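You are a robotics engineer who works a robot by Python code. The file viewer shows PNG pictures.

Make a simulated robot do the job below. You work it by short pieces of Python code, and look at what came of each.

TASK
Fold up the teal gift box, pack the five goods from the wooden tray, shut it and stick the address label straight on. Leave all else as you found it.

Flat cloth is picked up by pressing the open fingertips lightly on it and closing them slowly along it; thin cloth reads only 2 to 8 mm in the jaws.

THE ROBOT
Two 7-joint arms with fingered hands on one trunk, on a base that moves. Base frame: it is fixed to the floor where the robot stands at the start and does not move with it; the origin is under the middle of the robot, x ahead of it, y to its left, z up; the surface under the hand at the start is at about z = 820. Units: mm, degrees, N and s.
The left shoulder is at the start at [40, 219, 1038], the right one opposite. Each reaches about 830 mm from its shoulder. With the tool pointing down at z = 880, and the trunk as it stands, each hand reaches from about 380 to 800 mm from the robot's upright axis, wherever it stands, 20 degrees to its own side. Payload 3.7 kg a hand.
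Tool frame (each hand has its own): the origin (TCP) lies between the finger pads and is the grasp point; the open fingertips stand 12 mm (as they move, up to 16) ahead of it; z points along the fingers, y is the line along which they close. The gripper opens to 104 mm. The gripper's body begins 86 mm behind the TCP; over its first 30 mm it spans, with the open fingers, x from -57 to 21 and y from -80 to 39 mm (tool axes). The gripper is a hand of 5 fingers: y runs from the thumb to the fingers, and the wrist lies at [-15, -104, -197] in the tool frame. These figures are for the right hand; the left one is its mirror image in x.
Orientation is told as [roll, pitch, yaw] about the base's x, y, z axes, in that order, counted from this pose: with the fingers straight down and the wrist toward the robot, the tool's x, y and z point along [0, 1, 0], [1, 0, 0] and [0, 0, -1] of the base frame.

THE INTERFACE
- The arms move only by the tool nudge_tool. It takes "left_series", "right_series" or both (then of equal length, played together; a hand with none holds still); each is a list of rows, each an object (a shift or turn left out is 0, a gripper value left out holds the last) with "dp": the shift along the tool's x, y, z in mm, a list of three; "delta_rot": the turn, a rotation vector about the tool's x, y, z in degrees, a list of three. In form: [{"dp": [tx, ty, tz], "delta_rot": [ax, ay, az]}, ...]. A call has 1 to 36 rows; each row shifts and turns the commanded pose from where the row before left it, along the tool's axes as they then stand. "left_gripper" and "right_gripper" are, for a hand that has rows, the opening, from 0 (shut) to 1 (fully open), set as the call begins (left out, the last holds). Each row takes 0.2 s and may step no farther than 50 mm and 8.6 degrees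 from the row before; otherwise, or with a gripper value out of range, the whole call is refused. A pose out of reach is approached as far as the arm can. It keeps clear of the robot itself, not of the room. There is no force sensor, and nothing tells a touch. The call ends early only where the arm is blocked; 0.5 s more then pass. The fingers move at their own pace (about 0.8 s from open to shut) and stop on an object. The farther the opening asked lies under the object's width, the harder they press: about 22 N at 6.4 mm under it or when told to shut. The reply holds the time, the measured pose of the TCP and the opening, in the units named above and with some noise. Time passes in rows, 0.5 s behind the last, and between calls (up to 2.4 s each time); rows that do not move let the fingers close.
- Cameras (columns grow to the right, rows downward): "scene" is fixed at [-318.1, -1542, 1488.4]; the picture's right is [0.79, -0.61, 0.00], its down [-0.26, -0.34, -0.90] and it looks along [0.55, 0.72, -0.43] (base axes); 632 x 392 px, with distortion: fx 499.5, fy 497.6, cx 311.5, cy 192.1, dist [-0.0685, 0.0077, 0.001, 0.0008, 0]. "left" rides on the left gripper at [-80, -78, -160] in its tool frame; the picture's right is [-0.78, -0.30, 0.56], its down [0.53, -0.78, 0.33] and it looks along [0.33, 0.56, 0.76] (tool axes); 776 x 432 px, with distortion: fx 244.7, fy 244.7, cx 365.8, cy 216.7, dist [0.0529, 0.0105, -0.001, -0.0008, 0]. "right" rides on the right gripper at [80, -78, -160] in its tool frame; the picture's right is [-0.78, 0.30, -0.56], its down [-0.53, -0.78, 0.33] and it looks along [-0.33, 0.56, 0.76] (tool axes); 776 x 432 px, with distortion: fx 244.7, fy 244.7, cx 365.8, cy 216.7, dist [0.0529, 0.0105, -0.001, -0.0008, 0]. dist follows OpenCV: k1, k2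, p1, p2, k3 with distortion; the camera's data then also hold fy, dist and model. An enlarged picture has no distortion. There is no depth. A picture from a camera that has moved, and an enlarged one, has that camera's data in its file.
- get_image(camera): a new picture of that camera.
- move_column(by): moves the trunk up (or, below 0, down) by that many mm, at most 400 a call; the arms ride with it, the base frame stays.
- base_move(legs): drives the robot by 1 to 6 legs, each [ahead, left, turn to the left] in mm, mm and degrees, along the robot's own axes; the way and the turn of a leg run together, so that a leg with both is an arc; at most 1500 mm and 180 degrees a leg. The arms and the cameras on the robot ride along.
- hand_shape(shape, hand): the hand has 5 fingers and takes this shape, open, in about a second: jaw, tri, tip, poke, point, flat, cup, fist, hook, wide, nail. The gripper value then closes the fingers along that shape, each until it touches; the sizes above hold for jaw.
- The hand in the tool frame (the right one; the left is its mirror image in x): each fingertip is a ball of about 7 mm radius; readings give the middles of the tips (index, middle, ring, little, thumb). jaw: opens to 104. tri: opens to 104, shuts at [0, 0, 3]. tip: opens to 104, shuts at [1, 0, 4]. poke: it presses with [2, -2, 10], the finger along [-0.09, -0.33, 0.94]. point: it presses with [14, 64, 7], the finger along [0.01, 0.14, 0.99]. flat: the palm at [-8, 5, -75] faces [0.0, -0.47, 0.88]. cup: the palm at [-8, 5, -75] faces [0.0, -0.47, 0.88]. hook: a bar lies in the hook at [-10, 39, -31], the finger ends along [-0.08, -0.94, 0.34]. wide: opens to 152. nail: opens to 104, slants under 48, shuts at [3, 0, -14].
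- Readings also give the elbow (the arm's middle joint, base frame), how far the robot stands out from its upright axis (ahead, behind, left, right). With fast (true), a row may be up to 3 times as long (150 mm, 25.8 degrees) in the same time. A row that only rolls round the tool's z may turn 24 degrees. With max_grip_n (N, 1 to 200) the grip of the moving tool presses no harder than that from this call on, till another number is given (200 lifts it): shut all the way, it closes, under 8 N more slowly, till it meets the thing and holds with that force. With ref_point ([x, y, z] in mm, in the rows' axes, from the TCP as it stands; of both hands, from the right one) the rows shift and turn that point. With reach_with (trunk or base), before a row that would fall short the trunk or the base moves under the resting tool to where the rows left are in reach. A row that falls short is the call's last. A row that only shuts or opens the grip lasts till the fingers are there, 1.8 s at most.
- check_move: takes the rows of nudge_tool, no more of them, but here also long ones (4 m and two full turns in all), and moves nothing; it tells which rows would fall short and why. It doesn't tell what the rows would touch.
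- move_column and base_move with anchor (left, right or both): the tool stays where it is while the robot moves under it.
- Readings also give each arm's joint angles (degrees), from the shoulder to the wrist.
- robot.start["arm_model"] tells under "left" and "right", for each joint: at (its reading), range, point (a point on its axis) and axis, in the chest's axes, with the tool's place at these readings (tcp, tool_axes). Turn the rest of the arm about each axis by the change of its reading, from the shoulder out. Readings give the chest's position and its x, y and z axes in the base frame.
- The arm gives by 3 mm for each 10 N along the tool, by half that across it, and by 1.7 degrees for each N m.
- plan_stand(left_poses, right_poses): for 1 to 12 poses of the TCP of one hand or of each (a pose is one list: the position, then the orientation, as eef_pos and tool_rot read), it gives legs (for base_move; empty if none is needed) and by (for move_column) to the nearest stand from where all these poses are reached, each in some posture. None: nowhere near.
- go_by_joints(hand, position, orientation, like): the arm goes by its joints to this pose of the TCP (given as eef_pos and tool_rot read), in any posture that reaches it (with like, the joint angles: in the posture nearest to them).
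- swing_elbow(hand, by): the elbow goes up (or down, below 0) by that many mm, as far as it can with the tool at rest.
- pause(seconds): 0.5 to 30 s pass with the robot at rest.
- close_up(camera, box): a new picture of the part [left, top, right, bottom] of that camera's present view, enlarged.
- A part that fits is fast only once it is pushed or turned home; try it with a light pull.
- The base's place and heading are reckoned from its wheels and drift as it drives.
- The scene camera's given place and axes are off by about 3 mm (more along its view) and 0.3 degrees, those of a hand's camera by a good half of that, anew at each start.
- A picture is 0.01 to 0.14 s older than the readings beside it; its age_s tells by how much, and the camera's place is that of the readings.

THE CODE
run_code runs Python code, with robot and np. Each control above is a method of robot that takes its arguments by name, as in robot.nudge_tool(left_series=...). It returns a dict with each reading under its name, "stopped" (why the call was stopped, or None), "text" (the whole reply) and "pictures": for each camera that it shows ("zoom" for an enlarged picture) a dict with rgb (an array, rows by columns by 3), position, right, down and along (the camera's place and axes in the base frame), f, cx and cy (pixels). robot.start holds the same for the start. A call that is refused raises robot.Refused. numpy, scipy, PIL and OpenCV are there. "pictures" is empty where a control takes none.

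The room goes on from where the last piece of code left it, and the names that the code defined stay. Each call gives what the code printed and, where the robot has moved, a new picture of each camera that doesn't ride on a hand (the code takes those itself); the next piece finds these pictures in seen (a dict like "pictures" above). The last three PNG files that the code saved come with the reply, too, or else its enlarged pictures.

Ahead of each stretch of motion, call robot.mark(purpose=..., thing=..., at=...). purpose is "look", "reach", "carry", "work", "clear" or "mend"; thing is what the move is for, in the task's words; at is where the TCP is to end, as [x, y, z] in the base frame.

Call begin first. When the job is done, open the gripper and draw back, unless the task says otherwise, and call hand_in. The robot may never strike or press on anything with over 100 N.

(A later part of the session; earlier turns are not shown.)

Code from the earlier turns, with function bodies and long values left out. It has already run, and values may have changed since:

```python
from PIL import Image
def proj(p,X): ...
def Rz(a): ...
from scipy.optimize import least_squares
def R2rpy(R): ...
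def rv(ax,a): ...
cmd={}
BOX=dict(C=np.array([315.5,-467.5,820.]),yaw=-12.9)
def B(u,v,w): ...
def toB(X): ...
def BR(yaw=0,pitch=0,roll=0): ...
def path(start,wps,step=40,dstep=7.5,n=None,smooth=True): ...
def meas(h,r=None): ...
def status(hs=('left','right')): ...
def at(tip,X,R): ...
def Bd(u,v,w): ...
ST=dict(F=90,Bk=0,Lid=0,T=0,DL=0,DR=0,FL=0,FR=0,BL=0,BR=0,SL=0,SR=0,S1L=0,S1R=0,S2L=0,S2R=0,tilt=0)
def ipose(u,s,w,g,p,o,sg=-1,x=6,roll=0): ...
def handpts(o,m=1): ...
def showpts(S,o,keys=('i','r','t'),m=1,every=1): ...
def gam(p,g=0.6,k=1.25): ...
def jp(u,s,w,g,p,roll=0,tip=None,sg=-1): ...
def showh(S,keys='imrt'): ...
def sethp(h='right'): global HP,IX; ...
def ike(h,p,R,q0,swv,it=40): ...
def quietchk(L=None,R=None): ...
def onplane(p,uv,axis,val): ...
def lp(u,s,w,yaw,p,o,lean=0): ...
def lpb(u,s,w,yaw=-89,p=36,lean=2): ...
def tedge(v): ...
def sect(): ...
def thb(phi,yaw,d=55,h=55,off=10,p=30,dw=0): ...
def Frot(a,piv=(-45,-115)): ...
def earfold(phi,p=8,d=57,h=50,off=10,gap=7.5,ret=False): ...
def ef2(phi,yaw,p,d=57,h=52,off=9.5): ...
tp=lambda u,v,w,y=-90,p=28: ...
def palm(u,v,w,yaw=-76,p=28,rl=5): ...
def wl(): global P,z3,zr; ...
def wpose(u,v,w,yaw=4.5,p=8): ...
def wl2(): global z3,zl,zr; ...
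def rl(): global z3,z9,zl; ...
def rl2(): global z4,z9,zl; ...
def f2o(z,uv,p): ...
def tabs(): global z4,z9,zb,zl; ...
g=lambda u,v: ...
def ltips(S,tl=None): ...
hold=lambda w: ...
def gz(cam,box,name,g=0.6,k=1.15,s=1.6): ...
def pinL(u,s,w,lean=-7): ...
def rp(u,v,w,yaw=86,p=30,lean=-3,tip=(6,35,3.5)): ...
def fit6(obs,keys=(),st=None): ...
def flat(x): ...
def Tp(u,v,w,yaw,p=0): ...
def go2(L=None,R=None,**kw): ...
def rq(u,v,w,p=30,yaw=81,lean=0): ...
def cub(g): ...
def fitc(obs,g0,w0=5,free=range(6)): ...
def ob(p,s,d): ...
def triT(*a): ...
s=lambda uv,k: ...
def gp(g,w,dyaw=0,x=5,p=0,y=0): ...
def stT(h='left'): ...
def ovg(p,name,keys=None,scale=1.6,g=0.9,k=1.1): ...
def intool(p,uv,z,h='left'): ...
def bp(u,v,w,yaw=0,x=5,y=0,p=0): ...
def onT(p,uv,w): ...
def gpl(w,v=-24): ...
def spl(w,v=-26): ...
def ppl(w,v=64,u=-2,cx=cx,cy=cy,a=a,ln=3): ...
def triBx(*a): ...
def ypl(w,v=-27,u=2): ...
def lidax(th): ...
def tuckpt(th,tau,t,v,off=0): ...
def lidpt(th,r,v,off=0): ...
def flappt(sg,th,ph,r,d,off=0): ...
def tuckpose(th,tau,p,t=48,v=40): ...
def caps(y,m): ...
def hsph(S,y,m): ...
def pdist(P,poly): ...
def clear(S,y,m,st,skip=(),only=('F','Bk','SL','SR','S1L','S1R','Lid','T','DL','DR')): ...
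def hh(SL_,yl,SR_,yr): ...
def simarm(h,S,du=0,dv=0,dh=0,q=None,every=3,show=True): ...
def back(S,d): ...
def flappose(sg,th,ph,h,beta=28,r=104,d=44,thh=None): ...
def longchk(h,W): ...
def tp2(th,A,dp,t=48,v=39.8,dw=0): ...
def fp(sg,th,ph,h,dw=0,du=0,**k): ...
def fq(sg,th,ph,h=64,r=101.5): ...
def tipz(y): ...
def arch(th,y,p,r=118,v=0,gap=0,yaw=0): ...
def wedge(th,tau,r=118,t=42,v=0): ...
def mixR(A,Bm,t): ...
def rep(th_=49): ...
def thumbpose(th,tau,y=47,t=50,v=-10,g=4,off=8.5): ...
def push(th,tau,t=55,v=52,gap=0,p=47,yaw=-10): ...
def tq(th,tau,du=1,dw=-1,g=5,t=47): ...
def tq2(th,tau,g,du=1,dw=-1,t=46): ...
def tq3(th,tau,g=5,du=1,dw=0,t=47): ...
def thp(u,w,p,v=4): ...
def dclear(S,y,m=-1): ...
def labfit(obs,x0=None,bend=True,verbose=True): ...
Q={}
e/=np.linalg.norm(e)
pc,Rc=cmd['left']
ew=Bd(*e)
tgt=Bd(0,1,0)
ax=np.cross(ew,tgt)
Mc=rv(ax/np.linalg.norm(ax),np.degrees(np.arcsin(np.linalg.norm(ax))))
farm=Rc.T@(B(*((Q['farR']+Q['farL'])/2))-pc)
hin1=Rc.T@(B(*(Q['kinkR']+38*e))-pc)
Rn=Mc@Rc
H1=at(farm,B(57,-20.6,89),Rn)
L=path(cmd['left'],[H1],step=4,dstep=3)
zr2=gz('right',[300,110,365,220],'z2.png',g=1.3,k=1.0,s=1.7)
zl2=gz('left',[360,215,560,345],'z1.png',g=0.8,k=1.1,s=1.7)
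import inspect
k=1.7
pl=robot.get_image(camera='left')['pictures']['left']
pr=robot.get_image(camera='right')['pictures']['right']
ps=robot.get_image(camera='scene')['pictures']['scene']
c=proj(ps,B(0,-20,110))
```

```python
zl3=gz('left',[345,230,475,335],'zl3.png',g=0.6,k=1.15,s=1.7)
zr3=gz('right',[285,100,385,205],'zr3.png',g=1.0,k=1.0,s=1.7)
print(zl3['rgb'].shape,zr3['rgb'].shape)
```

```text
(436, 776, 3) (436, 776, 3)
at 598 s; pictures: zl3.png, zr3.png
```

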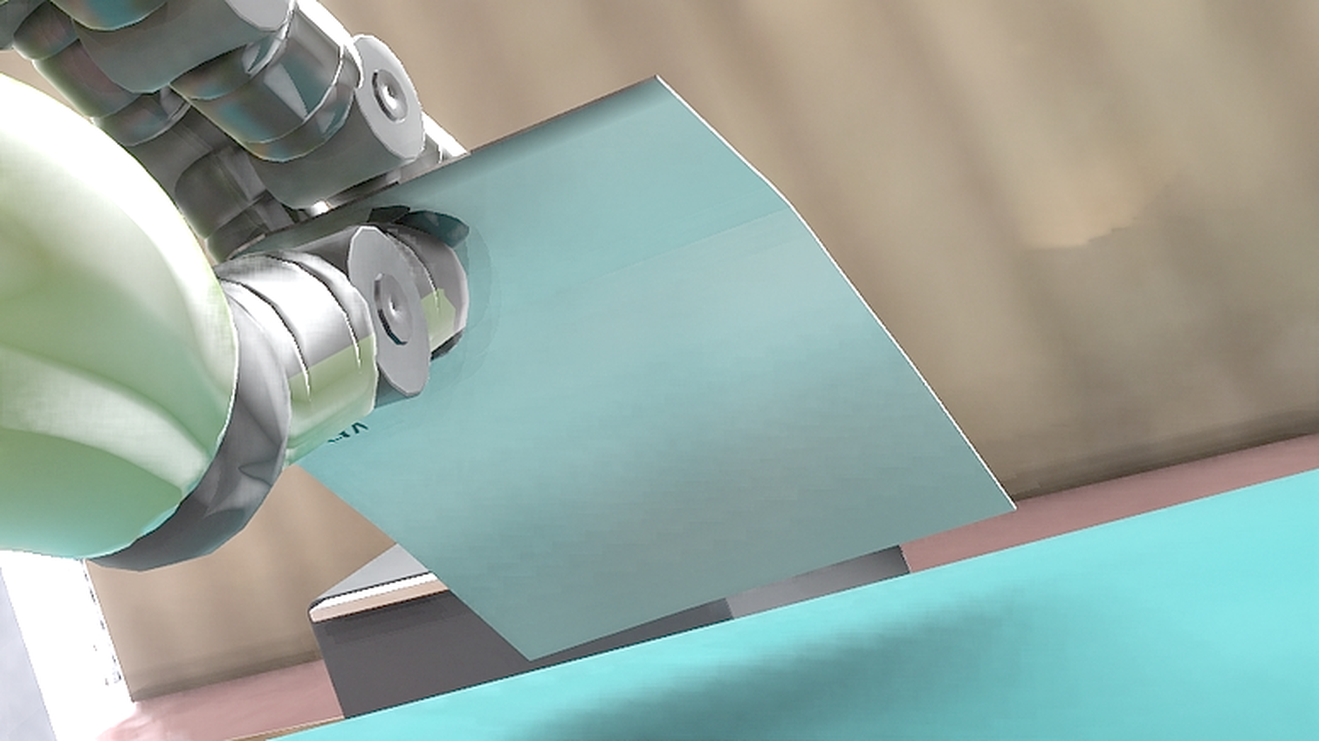

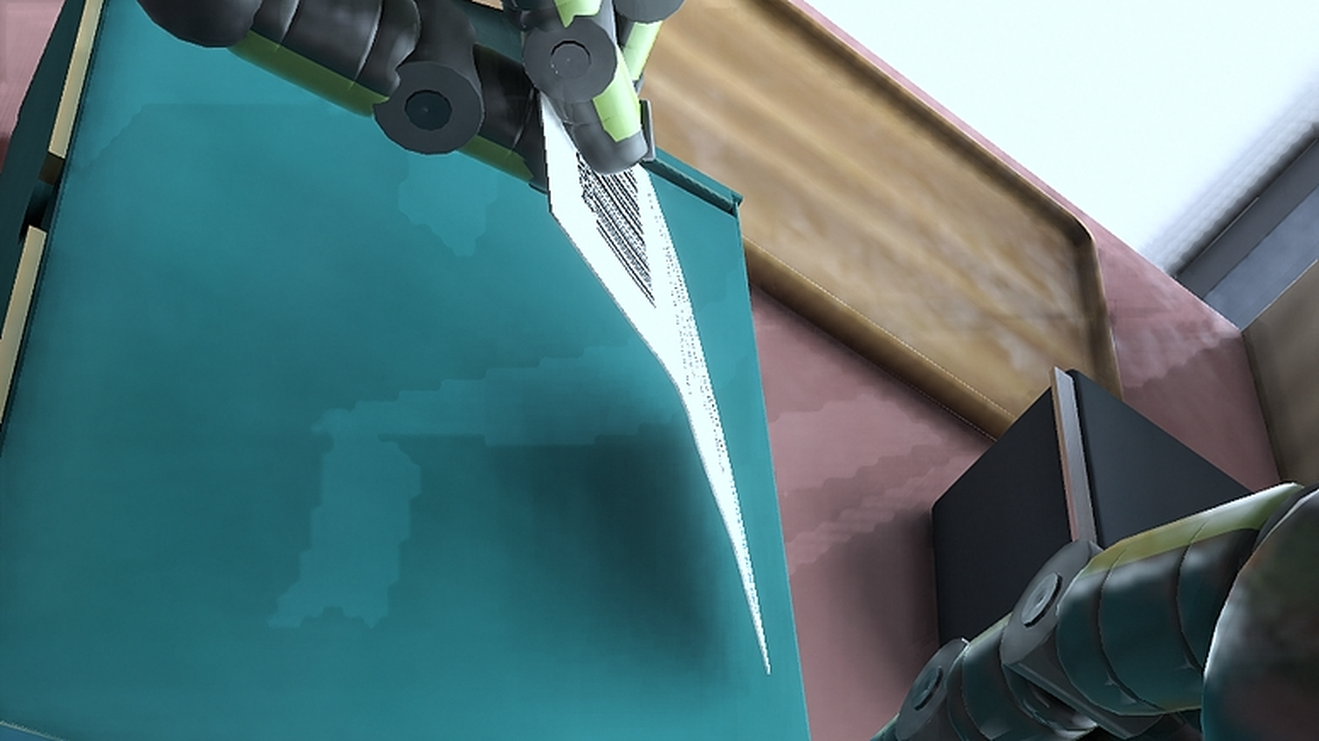

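```python
k=1.7
def chain(x,a,b):
    # x: near-edge middle (box frame), yaw, roll, slopes s1,s2,s3
    M=Rz(x[3])@rv([1,0,0],x[4]); P=np.zeros(3); rem=a
    for sl in x[5:8]:
        d=min(rem,38.); P=P+d*np.array([np.cos(np.radians(sl)),0,-np.sin(np.radians(sl))]); rem-=d
    return x[:3]+M@(P+np.array([0,b,0]))
def chfit(pts,lines,x0):
    def res(x):
        o=[]
        for pic,uv,ab in pts:
            X=B(*chain(x,*ab)); d=(X-pic['position'])@pic['along']; o+=list((proj(pic,X)-np.array(uv))*d/pic['f'])
        for pic,uv,ab0,ab1 in lines:
            X0=B(*chain(x,*ab0)); X1=B(*chain(x,*ab1)); a_=proj(pic,X0); b_=proj(pic,X1); t=(b_-a_)/np.linalg.norm(b_-a_); d=((X0+X1)/2-pic['position'])@pic['along']
            w=np.array(uv)-a_; o.append((t[0]*w[1]-t[1]*w[0])*d/pic['f'])
        return np.r_[o,(x[6]-x[7])*0.03]
    o=least_squares(res,x0); print('x',o.x.round(1),'\nres',o.fun.round(1))
    for n,ab in {'nearR':(0,-38),'nearL':(0,38),'h1R':(38,-38),'h1L':(38,38),'farR':(114,-38),'farL':(114,38)}.items(): print(n,chain(o.x,*ab).round(1))
    return o.x
pts=[(zl3,s((657,75),k),(0,-38)),(zl3,s((781,196),k),(38,-38)),(zl3,s((1016,509),k),(114,-38)),(zl3,s((531,660),k),(114,38)),
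     (zr3,s((551,211),k),(0,-38)),(zr3,s((672,378),k),(38,-38)),(zr3,s((769,674),k),(114,-38))]
lines=[(zl3,s((470,152),k),(0,-38),(0,38)),(zl3,s((300,222),k),(0,-38),(0,38)),(zl3,s((440,580),k),(76,38),(114,38)),(zr3,s((541,95),k),(0,-38),(0,38))]
xc=chfit(pts,lines,[-27,-20,162,0,0,27,44,45])
```

```text
x [-29.6 -21.8 162.3   3.5  -1.6  28.7  44.   43.5] 
res [-0.1 -0.2  0.9  0.7 -0.  -0.2  0.3 -0.3  0.4 -0.9  0.9  0.3 -0.7 -0.9  0.1  0.5  0.   0.5  0. ]
nearR [-27.3 -59.8 163.4]
nearL [-31.9  16.1 161.2]
h1R [  6.  -58.3 145.1]
h1L [  1.4  17.6 142.9]
farR [ 60.9 -56.4  92.6]
farL [56.3 19.4 90.4]
at 598 s; pictures: none, as the robot has not moved
```

```python
Image.fromarray(ps['rgb']).resize((1264,784),Image.LANCZOS).save('a_s.png')
import os,glob
fs=sorted(glob.glob('*.png'),key=os.path.getmtime)
print([f for f in fs if 'card' in f.lower()], len(fs)); print(fs[:60])
```

```text
['card.png', 'cardrect.png'] 25
['left0.png', 'right0.png', 'card.png', 'cardrect.png', 'topR.png', 'topL.png', 'topS.png', 'z4.png', 'a.png', 'b.png', 'z6.png', 'top.png', 'scene.png', 'or.png', 'ol.png', 'left.png', 'right.png', 'z3.png', 'z2.png', 'z1.png', 'a_l.png', 'a_r.png', 'zl3.png', 'zr3.png', 'a_s.png']
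at 598 s; pictures: a_s.png
```

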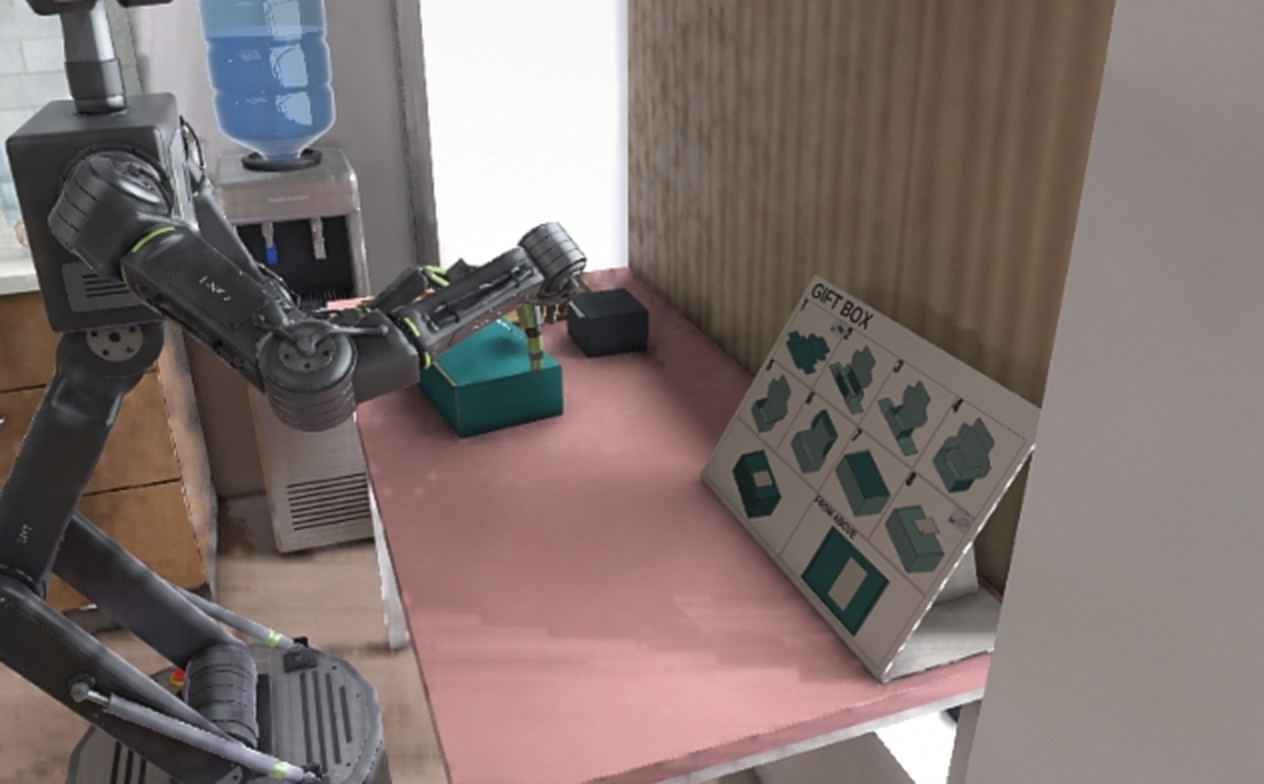

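```python
I=Image.open('cardrect.png'); print(I.size); I.save('a.png')
z=gz('scene',[392,255,452,325],'b.png',g=0.7,k=1.1,s=1.6)
```

```text
(1471, 1077)
at 598 s; pictures: a.png, b.png
```

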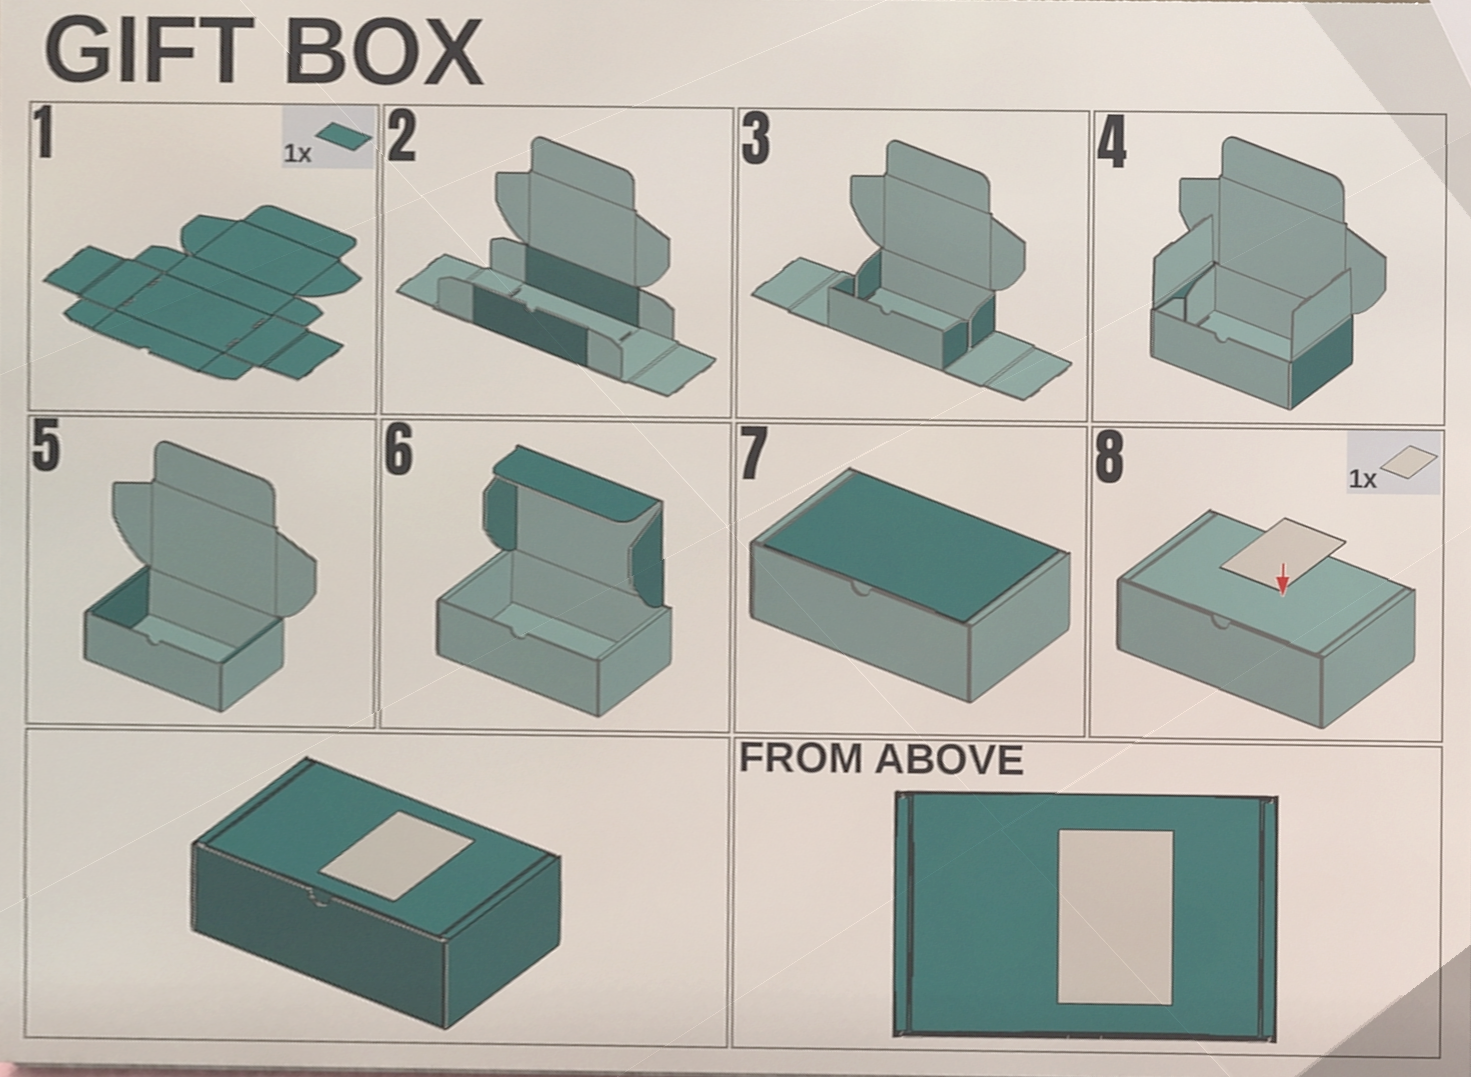

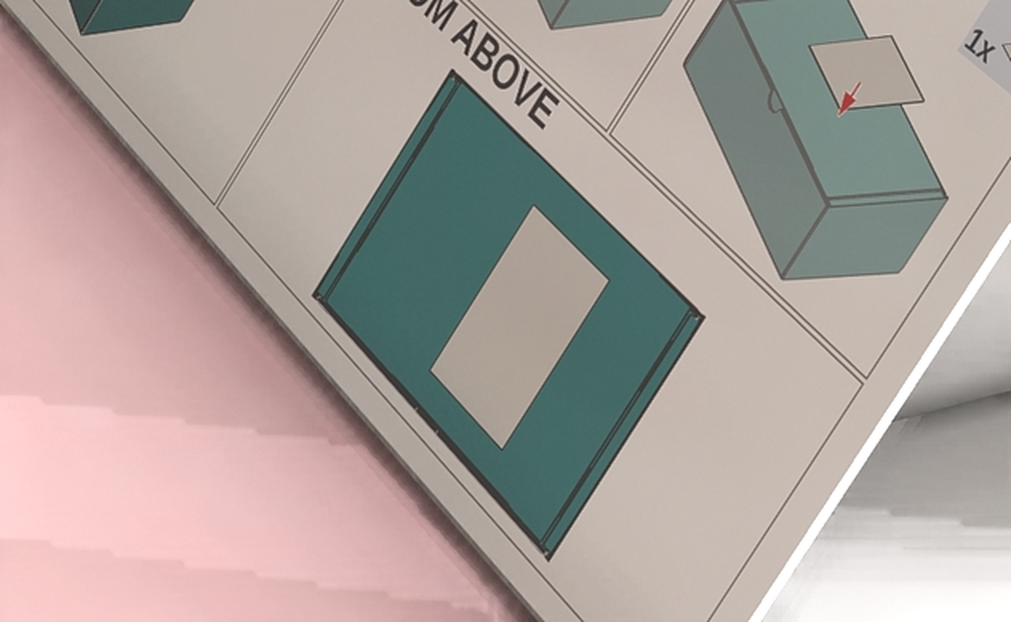

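```python
def labpose(xc,S0,H,dp=0):
    """hand pose that squares the label, puts hinge-1 middle at box point H and pitches it down by dp"""
    H0=B(*chain(xc,38,0)); Rb=Rz(BOX['yaw'])
    M=Rb@rv([0,1,0],dp)@(Rz(xc[3])@rv([1,0,0],xc[4])).T@Rb.T
    return (B(*H)+M@(S0[0]-H0),M@S0[1])
S0=cmd['left']
bb=43.7
S1=labpose(xc,S0,(57-76*np.cos(np.radians(bb)),-20.6,86.3+76*np.sin(np.radians(bb))))
Sf=labpose(xc,S0,(-19,-20.6,84.5),13)
print(toB(S1[0]),R2rpy(Rz(-BOX['yaw'])@S1[1]),toB(Sf[0]),R2rpy(Rz(-BOX['yaw'])@Sf[1]))
print(ST)
print(clear(Sf,7,-1,ST))
print(quietchk(path(S0,[S1,Sf],step=10,dstep=3)))
robot.mark(purpose='carry',thing='address label',at=[float(v) for v in Sf[0]])
last=go2(path(S0,[S1],step=3,dstep=1.3),None,quiet=True)
status(('left',))
zl3=gz('left',[345,230,475,335],'zl3.png',g=0.6,k=1.15,s=1.7)
zr3=gz('right',[285,100,385,205],'zr3.png',g=1.0,k=1.0,s=1.7)
```

```text
[-21.4 -19.9 154.7] [-19.2 -66.8  16.7] [-38.3 -19.9 105.3] [-12.8 -54.2  11.2]
{'F': 89.5, 'Bk': 90, 'Lid': 91, 'T': 89, 'DL': 90, 'DR': 90, 'FL': 90, 'FR': 90, 'BL': 90, 'BR': 90, 'SL': 90, 'SR': 90, 'S1L': 80, 'S1R': 81, 'S2L': 100, 'S2R': 98, 'tilt': 0, 'roll': 0}
[(7, 'F', 't'), (7, 'Lid', 't'), (9, 'T', 't')]
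every row is in reach
left B [-22.3 -20.7 153.8] err [-0.9 -0.8 -0.9] rpy [-18.4 -66.7  16.2] aerr 0.4 w 0.0 q [ 22.   7. -74. 101. -81. -85.  89.]
   index [-18.3 -26.2 154.5] mid [-18.5  -7.9 156.7] thumb [-23.4 -21.9 147.1] | tool [-5.4, 1.6, 3.8] [-0.3, -6.7, 1.6]
at 599 s; pictures: scene, zl3.png, zr3.png
```

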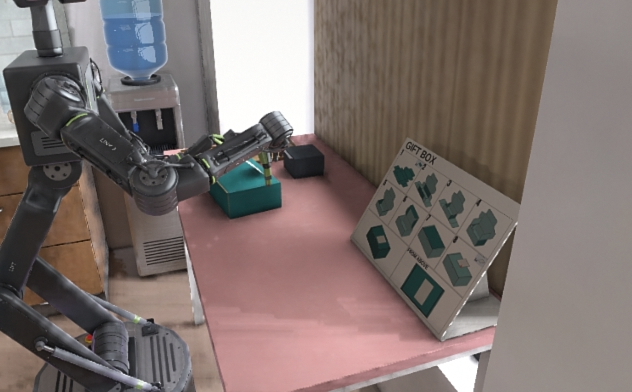

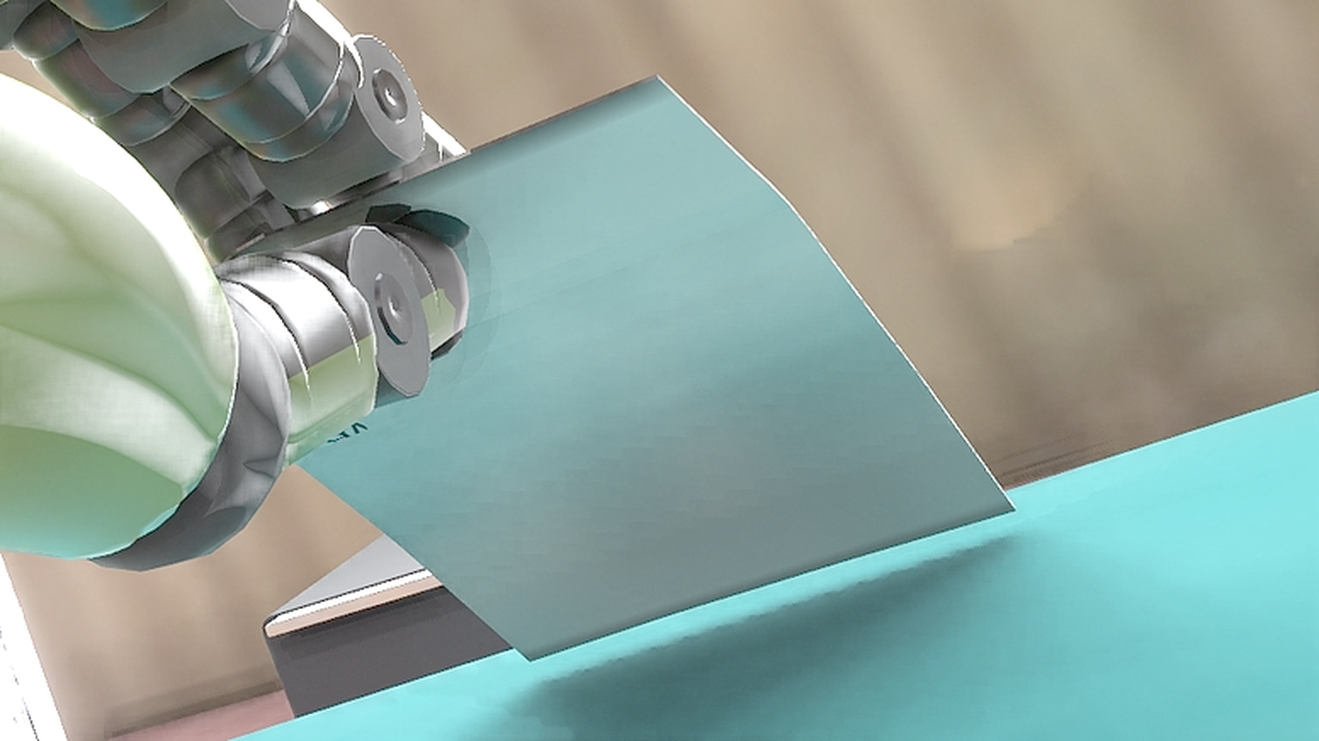

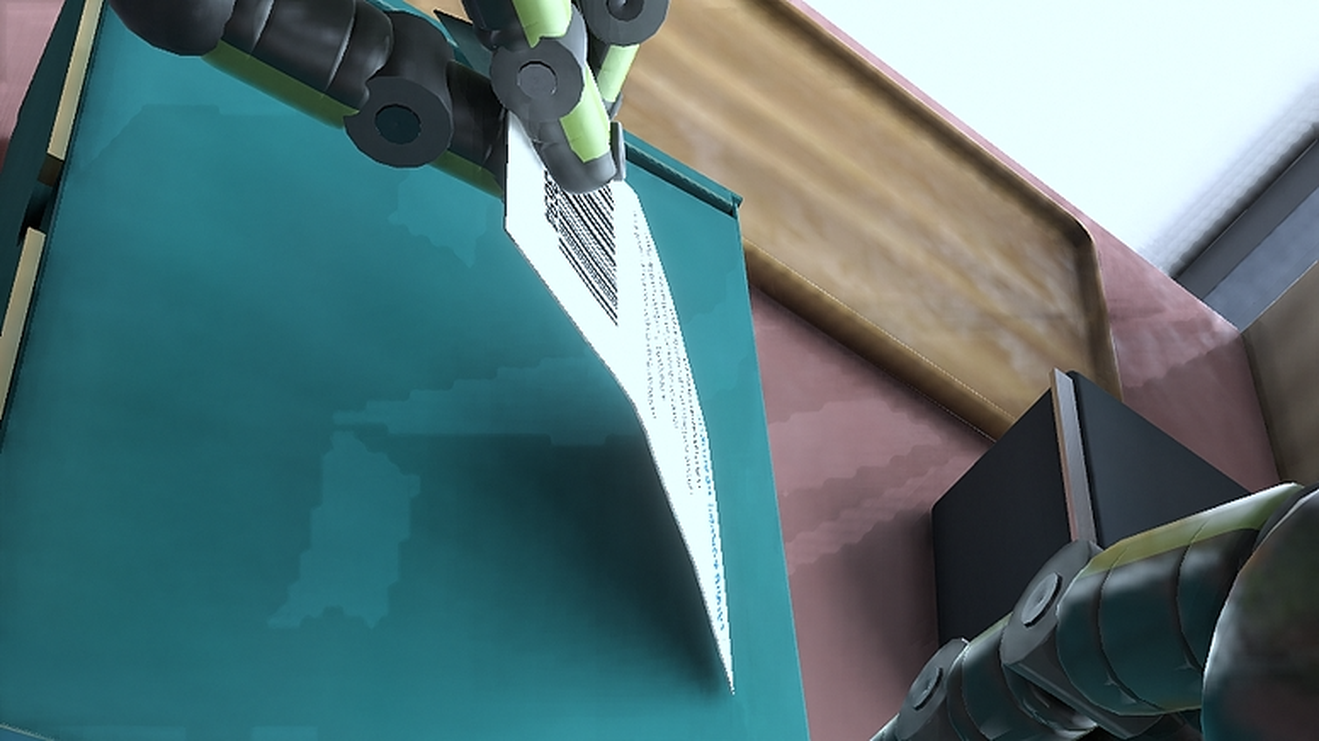

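```python
pts=[(zl3,s((657,75),k),(0,-38)),(zl3,s((781,196),k),(38,-38)),(zl3,s((1015,510),k),(114,-38)),(zl3,s((531,660),k),(114,38)),
     (zr3,s((505,230),k),(0,-38)),(zr3,s((630,398),k),(38,-38)),(zr3,s((733,694),k),(114,-38)),(zr3,s((705,418),k),(114,38)),(zr3,s((630,184),k),(38,38))]
lines=[(zl3,s((470,152),k),(0,-38),(0,38)),(zl3,s((300,222),k),(0,-38),(0,38)),(zl3,s((440,580),k),(76,38),(114,38)),(zr3,s((506,115),k),(0,-38),(0,38))]
xc1=chfit(pts,lines,xc)
for n,a,b in [('farR',(1015,510),(733,694)),('farL',(531,660),(705,418)),('nearR',(657,75),(505,230))]:
    print(n,triBx((zl3,s(a,k)),(zr3,s(b,k))))
# lid's back edge in the same pictures
def onB(pic,uv,w):
    X=onplane(pic,uv,B(0,0,w)[2]); return toB(X).round(1)
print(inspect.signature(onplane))
for uv in [(742,230),(770,470),(806,735)]: print('R',onB(zr3,s(uv,k),83.5))
```

```text
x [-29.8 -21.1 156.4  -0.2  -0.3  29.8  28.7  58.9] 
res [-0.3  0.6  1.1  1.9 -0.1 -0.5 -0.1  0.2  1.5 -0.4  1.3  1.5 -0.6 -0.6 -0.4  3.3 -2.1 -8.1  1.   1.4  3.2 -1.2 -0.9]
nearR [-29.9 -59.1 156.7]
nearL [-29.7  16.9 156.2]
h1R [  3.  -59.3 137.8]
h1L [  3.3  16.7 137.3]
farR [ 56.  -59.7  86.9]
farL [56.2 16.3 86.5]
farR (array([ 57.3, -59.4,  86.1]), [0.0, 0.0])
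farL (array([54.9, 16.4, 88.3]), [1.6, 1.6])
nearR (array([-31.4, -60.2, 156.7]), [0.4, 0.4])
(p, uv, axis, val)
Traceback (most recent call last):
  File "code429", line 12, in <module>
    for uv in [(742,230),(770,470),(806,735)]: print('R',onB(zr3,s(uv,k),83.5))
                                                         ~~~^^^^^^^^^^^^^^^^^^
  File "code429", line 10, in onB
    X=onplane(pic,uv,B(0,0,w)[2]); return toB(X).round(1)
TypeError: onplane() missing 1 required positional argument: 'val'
at 599 s; pictures: none, as the robot has not moved
```

```python
L=[]
for b_,c_ in zip(np.linspace(43.7,1.5,15),np.r_[76,75.5,[75.2]*9,75.4,75.6,75.8,76]):
    t=(43.7-b_)/(43.7-1.5)
    L.append(labpose(xc,S0,(57.3-c_*np.cos(np.radians(b_)),-20.0,83.3+c_*np.sin(np.radians(b_))),13*min(1,t*1.15)))
print([clear(S,7,-1,ST)[0] for S in L[-4:]])
last=go2(L,None,quiet=True)
status(('left',))
zl3=gz('left',[345,215,505,335],'zl3.png',g=0.6,k=1.15,s=1.7)
zr3=gz('right',[245,110,375,225],'zr3.png',g=1.0,k=1.0,s=1.7)
```

```text
[(17, 'F', 't'), (15, 'F', 't'), (11, 'Lid', 't'), (7, 'Lid', 't')]
left B [-39.1 -21.6 104.4] err [-1.1 -2.3 -1.7] rpy [-12.8 -54.3  11.1] aerr 0.1 w 0.0 q [ 18.   6. -73. 103. -72. -86.  86.]
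   index [-36.7 -28.5 103.3] mid [-35.7 -10.2 105.4] thumb [-41.3 -21.8  97. ] | tool [-6.8, -0.3, 3.0] [0.7, -7.3, 2.4]
at 603 s; pictures: scene, zl3.png, zr3.png
```

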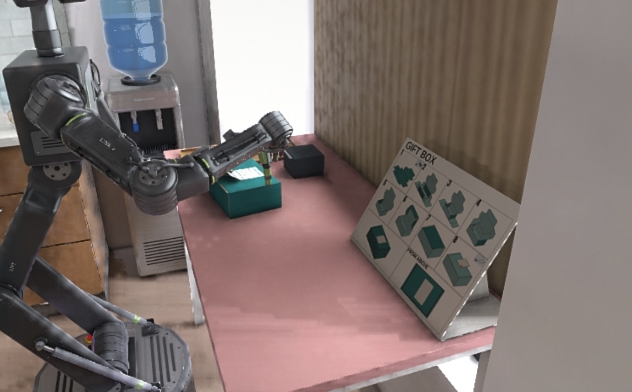

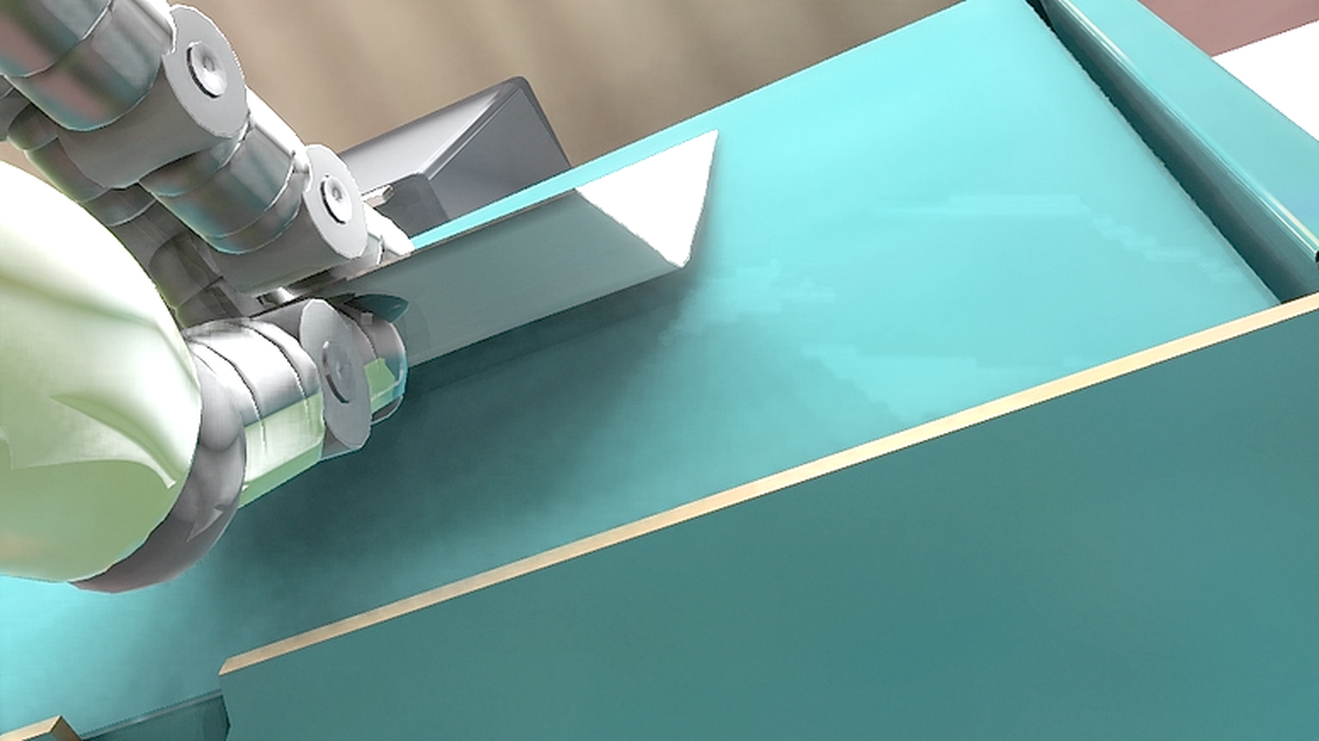

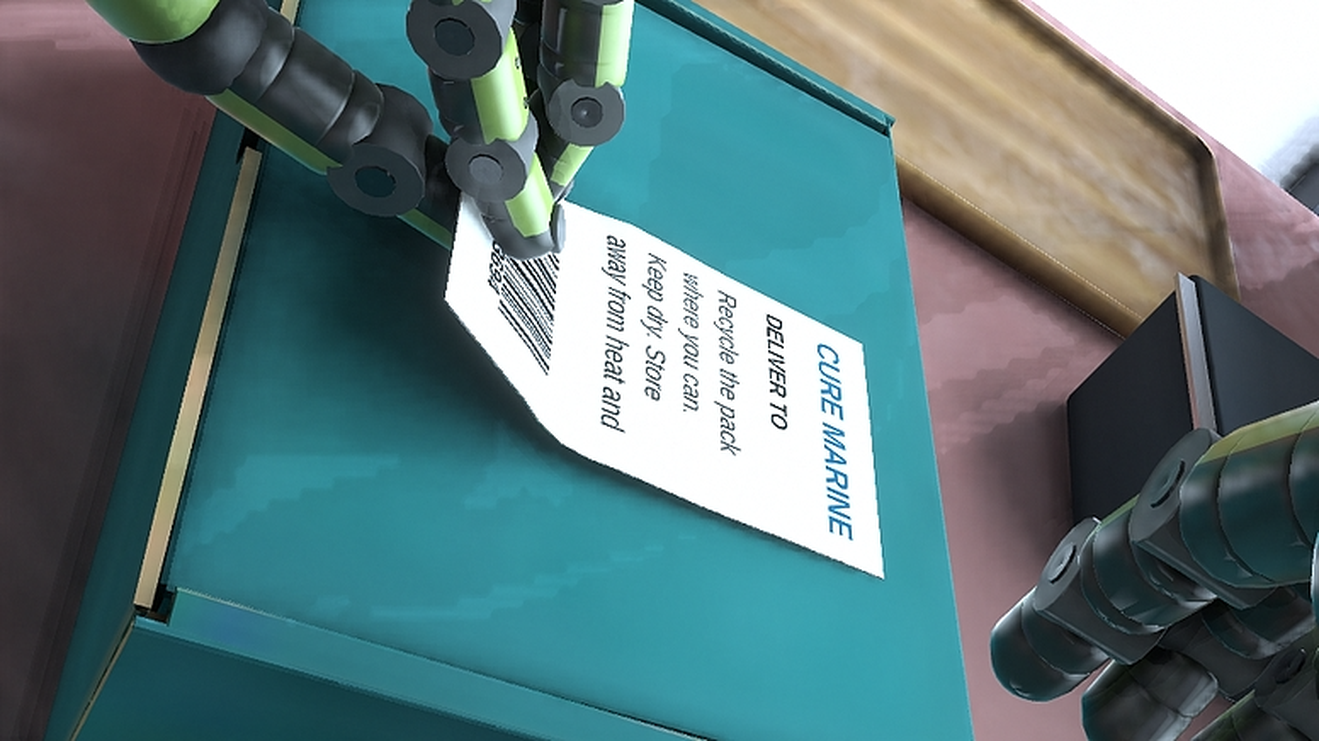

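```python
def onB(pic,uv,w): return toB(onplane(pic,uv,2,B(0,0,w)[2])).round(1)
for n,uv,w in [('farR',(884,578),83.5),('farL',(862,344),83.5),('h1R',(556,442),85),('edgeR',(720,512),84),('edgeL',(745,283),84),('back1',(893,135),83.5),('back2',(935,470),83.5),('back3',(972,735),83.5),('ridgeR',(178,590),86),('ridgeR2',(700,738),86),('front',(165,585),81.5),('front2',(262,165),81.5)]:
    print(n,onB(zr3,s(uv,k),w))
for n,a,b in [('farR',(717,130),(884,578)),('h1R',(684,266),(556,442)),('nearR',(577,188),(444,297))]:
    print(n,triBx((zl3,s(a,k)),(zr3,s(b,k))))
status(('right',))
```

```text
farR [-823.2 -775.2   83.5]
farL [-791.1 -990.5   83.5]
h1R [-605.4 -749.2   85. ]
edgeR [-707.6 -759.4   84. ]
edgeL [-696.9 -981.1   84. ]
back1 [ -801.  -1284.9    83.5]
back2 [-858.1 -902.6   83.5]
back3 [-894.  -682.8   83.5]
ridgeR [-468.2 -550.9   86. ]
ridgeR2 [-719.2 -594.1   86. ]
front [-462.7 -547.1   81.5]
front2 [-415.9 -835.4   81.5]
farR (array([ 59.1, -58.5,  83.3]), [0.7, 0.7])
h1R (array([-18.5, -58.1,  85.3]), [0.9, 0.9])
nearR (array([-49.6, -57.7, 107.1]), [0.8, 0.8])
right B [   6.  -201.9  160.7] err [ 1.1 -1.4  0.7] rpy [ -0.1 -15.   70.4] aerr 0.1 w 80.2 q [ 52.  46. -41.  83. 105. -75. -58.]
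   index [  15.7 -155.3  169.2] mid [  31.8 -161.3  168.6] thumb [  -9.5 -244.4  145.3] | tool [6.5, 47.8, 4.0] [0.3, -47.6, 3.2]
at 603 s; pictures: none, as the robot has not moved
```

```python
def onB(pic,uv,w):
    d=(uv[0]-pic['cx'])/pic['f']*np.array(pic['right'])+(uv[1]-pic['cy'])/pic['f']*np.array(pic['down'])+np.array(pic['along'])
    p=np.array(pic['position']); return toB(p+d*(B(0,0,w)[2]-p[2])/d[2]).round(1)
for n,uv,w in [('farR',(884,578),83.5),('farL',(862,344),83.5),('h1R',(556,442),85),('edgeR',(720,512),84),('edgeL',(745,283),84),('back1',(893,135),83.5),('back2',(935,470),83.5),('back3',(972,735),83.5),('ridgeR',(178,590),86),('ridgeR2',(700,738),86),('front',(165,585),81.5),('front2',(262,165),81.5)]:
    print(n,onB(zr3,s(uv,k),w))
```

```text
farR [ 58.5 -59.7  83.5]
farL [59.2 16.2 83.5]
h1R [-18.7 -59.   85. ]
edgeR [ 17.5 -59.5  84. ]
edgeL [25.8 17.1 84. ]
back1 [ 78.6 117.   83.5]
back2 [ 77.5 -17.7  83.5]
back3 [ 77.9 -95.3  83.5]
ridgeR [ -76.4 -120.2   86. ]
ridgeR2 [  11. -119.   86.]
front [ -77.5 -116.5   81.5]
front2 [-78.  -13.4  81.5]
at 603 s; pictures: none, as the robot has not moved
```

```python
print(last['right_fingertips'])
tipI=np.array([6.5,47.8,4.0])
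def lidw(u): return 81.5+(u+76)/152*2
def press(u,v,gap,yaw=85,p=-6,roll=0):
    R=BR(yaw,-p,roll); return at(tipI,B(u,v,lidw(u)+0.4+8.4+gap),R)
for yaw in (70,80,90):
    for u in (30,-6):
        S=press(u,-20.6,0,yaw)
        T_=toB(S[0]+np.array(last['right_fingertips'])@S[1].T)
        print(yaw,u,T_.round(0).tolist(),hh(cmd['left'],7,S,48),clear(S,48,1,ST,skip=('Lid',)))
    print(quietchk(None,path(cmd['right'],[press(30,-20.6,25,yaw),press(30,-20.6,0,yaw),press(-6,-20.6,0,yaw),press(-46,-20.6,0,yaw)])))
```

```text
[[6.5, 47.8, 4.0], [-10.7, 47.4, 4.5], [-26.9, 48.2, -0.5], [-42.8, 49.3, -15.2], [0.3, -47.6, 3.2]]
70 30 [[30.0, -21.0, 92.0], [46.0, -27.0, 91.0], [62.0, -31.0, 96.0], [78.0, -34.0, 111.0], [3.0, -112.0, 102.0]] (44, 'f', 'f') [(10, 'S1R', 't'), (12, 'Bk', 'f'), (12, 'DR', 't')]
70 -6 [[-6.0, -21.0, 91.0], [10.0, -27.0, 91.0], [26.0, -31.0, 96.0], [42.0, -34.0, 110.0], [-33.0, -112.0, 102.0]] (9, 'f', 'f') [(10, 'S1R', 't'), (12, 'DR', 't'), (14, 'SR', 't')]
every row is in reach
80 30 [[30.0, -21.0, 92.0], [47.0, -24.0, 91.0], [63.0, -26.0, 96.0], [79.0, -26.0, 111.0], [20.0, -115.0, 102.0]] (44, 'f', 'f') [(10, 'S1R', 't'), (11, 'Bk', 'f'), (11, 'DR', 't')]
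80 -6 [[-6.0, -21.0, 91.0], [11.0, -24.0, 91.0], [27.0, -26.0, 96.0], [43.0, -26.0, 110.0], [-16.0, -115.0, 102.0]] (8, 'f', 'f') [(9, 'S1R', 't'), (12, 'DR', 't'), (12, 'SR', 't')]
every row is in reach
90 30 [[30.0, -21.0, 92.0], [47.0, -21.0, 91.0], [63.0, -20.0, 96.0], [79.0, -17.0, 111.0], [36.0, -115.0, 102.0]] (43, 'f', 'f') [(9, 'S1R', 't'), (11, 'Bk', 'f'), (11, 'DR', 't')]
90 -6 [[-6.0, -21.0, 91.0], [11.0, -21.0, 91.0], [27.0, -20.0, 96.0], [43.0, -17.0, 110.0], [0.0, -115.0, 102.0]] (8, 'f', 'f') [(9, 'S1R', 't'), (11, 'DR', 't'), (12, 'SR', 't')]
every row is in reach
at 603 s; pictures: scene
```

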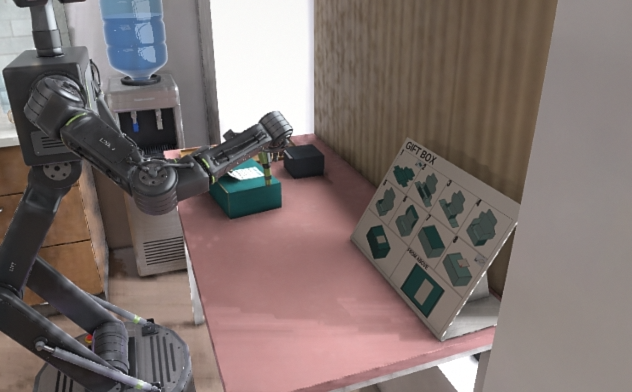

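```python
P3=press(29,-20.6,-2.5,78)
robot.mark(purpose='work',thing='address label',at=[float(v) for v in P3[0]])
Rw=path(cmd['right'],[press(27,-45,42,76,0),press(29,-20.6,8,78)],step=20,dstep=5)+path(press(29,-20.6,8,78),[P3],step=2.7)
print(min(hh(cmd['left'],7,S,48) for S in Rw),len(Rw))
last=go2(None,Rw,quiet=True)
status(('right',))
zl3=gz('left',[345,195,505,315],'zl3.png',g=0.7,k=1.05,s=1.7)
zr3=gz('right',[250,110,450,290],'zr3.png',g=1.0,k=1.0,s=1.7)
```

```text
(42, 'f', 'f') 12
right B [ 25.4 -67.8 100.5] err [-0.2  0.3  2.3] rpy [ 0.2  5.8 78.1] aerr 0.3 w 80.2 q [ 62.  25. -60.  79.  83. -78. -43.]
   index [ 28.8 -20.3  91.7] mid [ 46.  -24.6  92.7] thumb [  15.2 -114.4  102.1] | tool [6.5, 47.8, 4.0] [0.3, -47.6, 3.2]
at 605 s; pictures: scene, zl3.png, zr3.png
```

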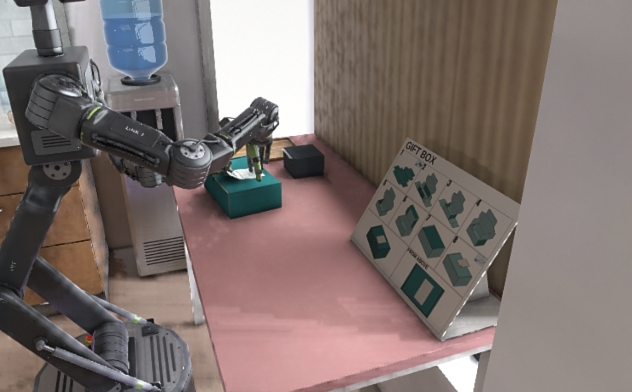

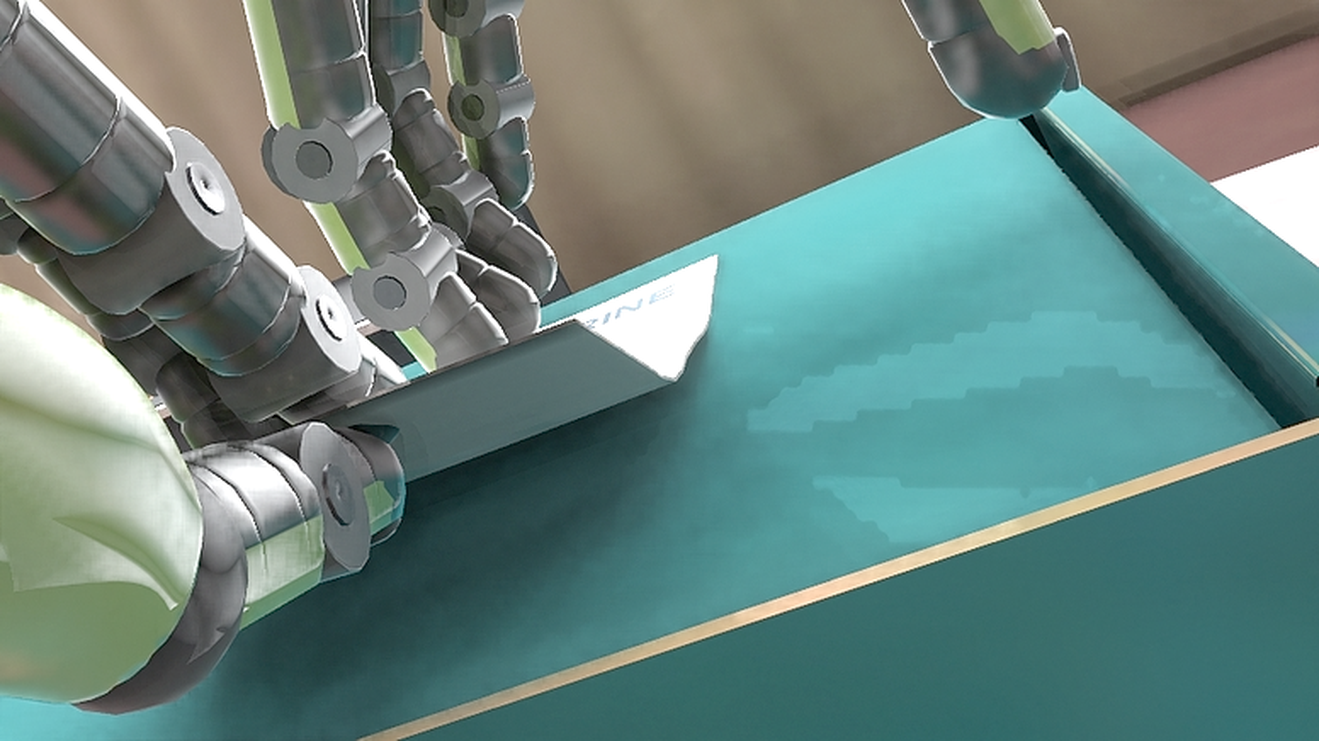

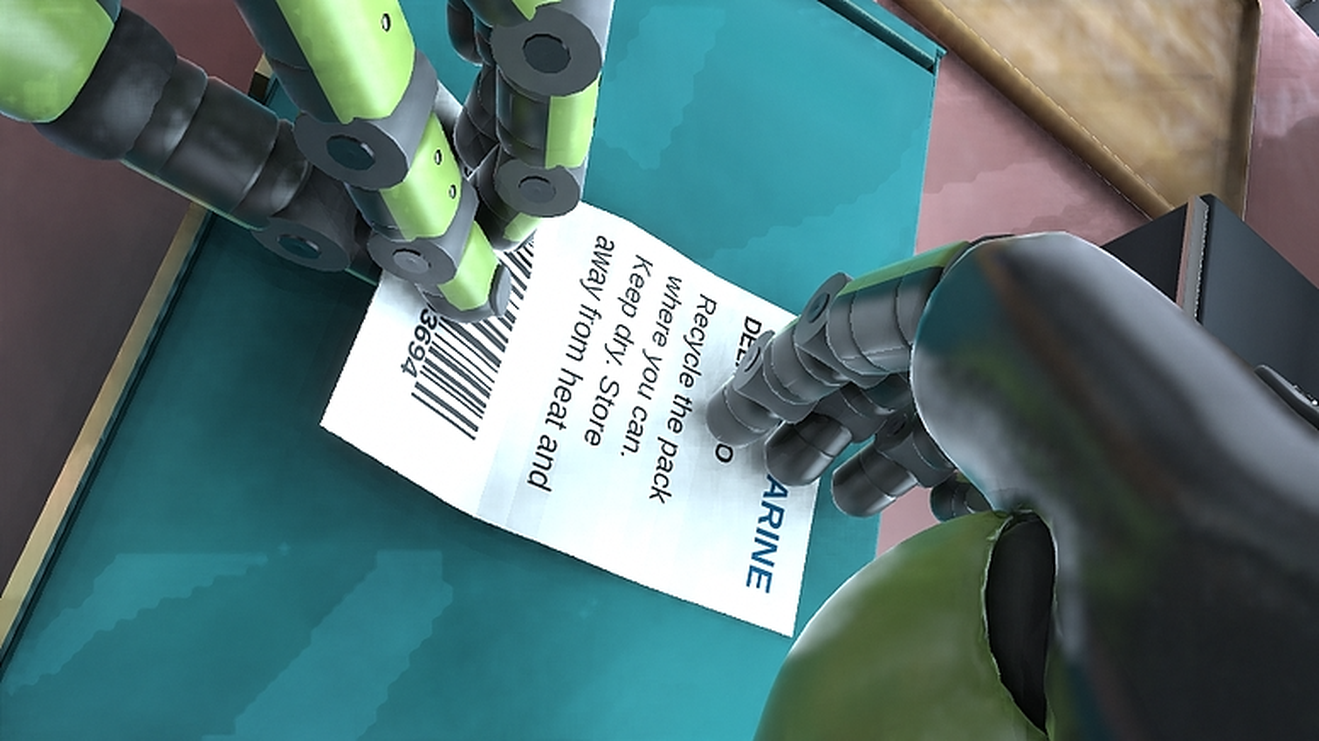

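```python
P2=press(-3,-20.6,-4,78)
robot.mark(purpose='work',thing='address label',at=[float(v) for v in P2[0]])
Rw=[press(29,-20.6,-4,78)]*2+[press(29,-20.6,0,78),press(27,-20.6,5,78),press(18,-20.6,9,78),press(5,-20.6,10,78),press(-2,-20.6,7,78),press(-3,-20.6,4,78),press(-3,-20.6,1,78),press(-3,-20.6,-2,78),P2,P2]
Lc=cmd['left']; Ll=(Lc[0]+Bd(0,0,-2),Lc[1])
Lw=[Lc]*5+path(Lc,[Ll],n=4)
print(min(hh(Lc,7,S,48) for S in Rw))
last=go2(Lw,Rw,quiet=True)
status()
zl3=gz('left',[345,195,505,315],'zl3.png',g=0.7,k=1.05,s=1.7)
zr3=gz('right',[270,110,470,290],'zr3.png',g=1.0,k=1.0,s=1.7)
```

```text
(11, 'f', 'f')
left B [-39.5 -20.8 101.8] err [-1.6 -1.5 -2.3] rpy [-12.5 -54.3  10.8] aerr 0.3 w 0.0 q [ 18.   6. -73. 103. -72. -85.  86.]
   index [-35.6 -26.  101.2] mid [-35.1  -9.7 101.3] thumb [-40.8 -21.7  93.9] | tool [-5.1, 1.2, 3.9] [0.1, -7.2, 3.5]
right B [ -4.9 -68.3  99. ] err [ 1.5 -0.3  2.8] rpy [ 0.   5.2 78.1] aerr 0.8 w 80.3 q [ 59.  29. -59.  88.  82. -77. -38.]
   index [ -1.7 -21.6  90.7] mid [ 15.2 -25.4  90.6] thumb [ -15.1 -114.9  100.1] | tool [6.5, 46.9, 4.1] [0.3, -47.6, 3.2]
at 608 s; pictures: scene, zl3.png, zr3.png
```

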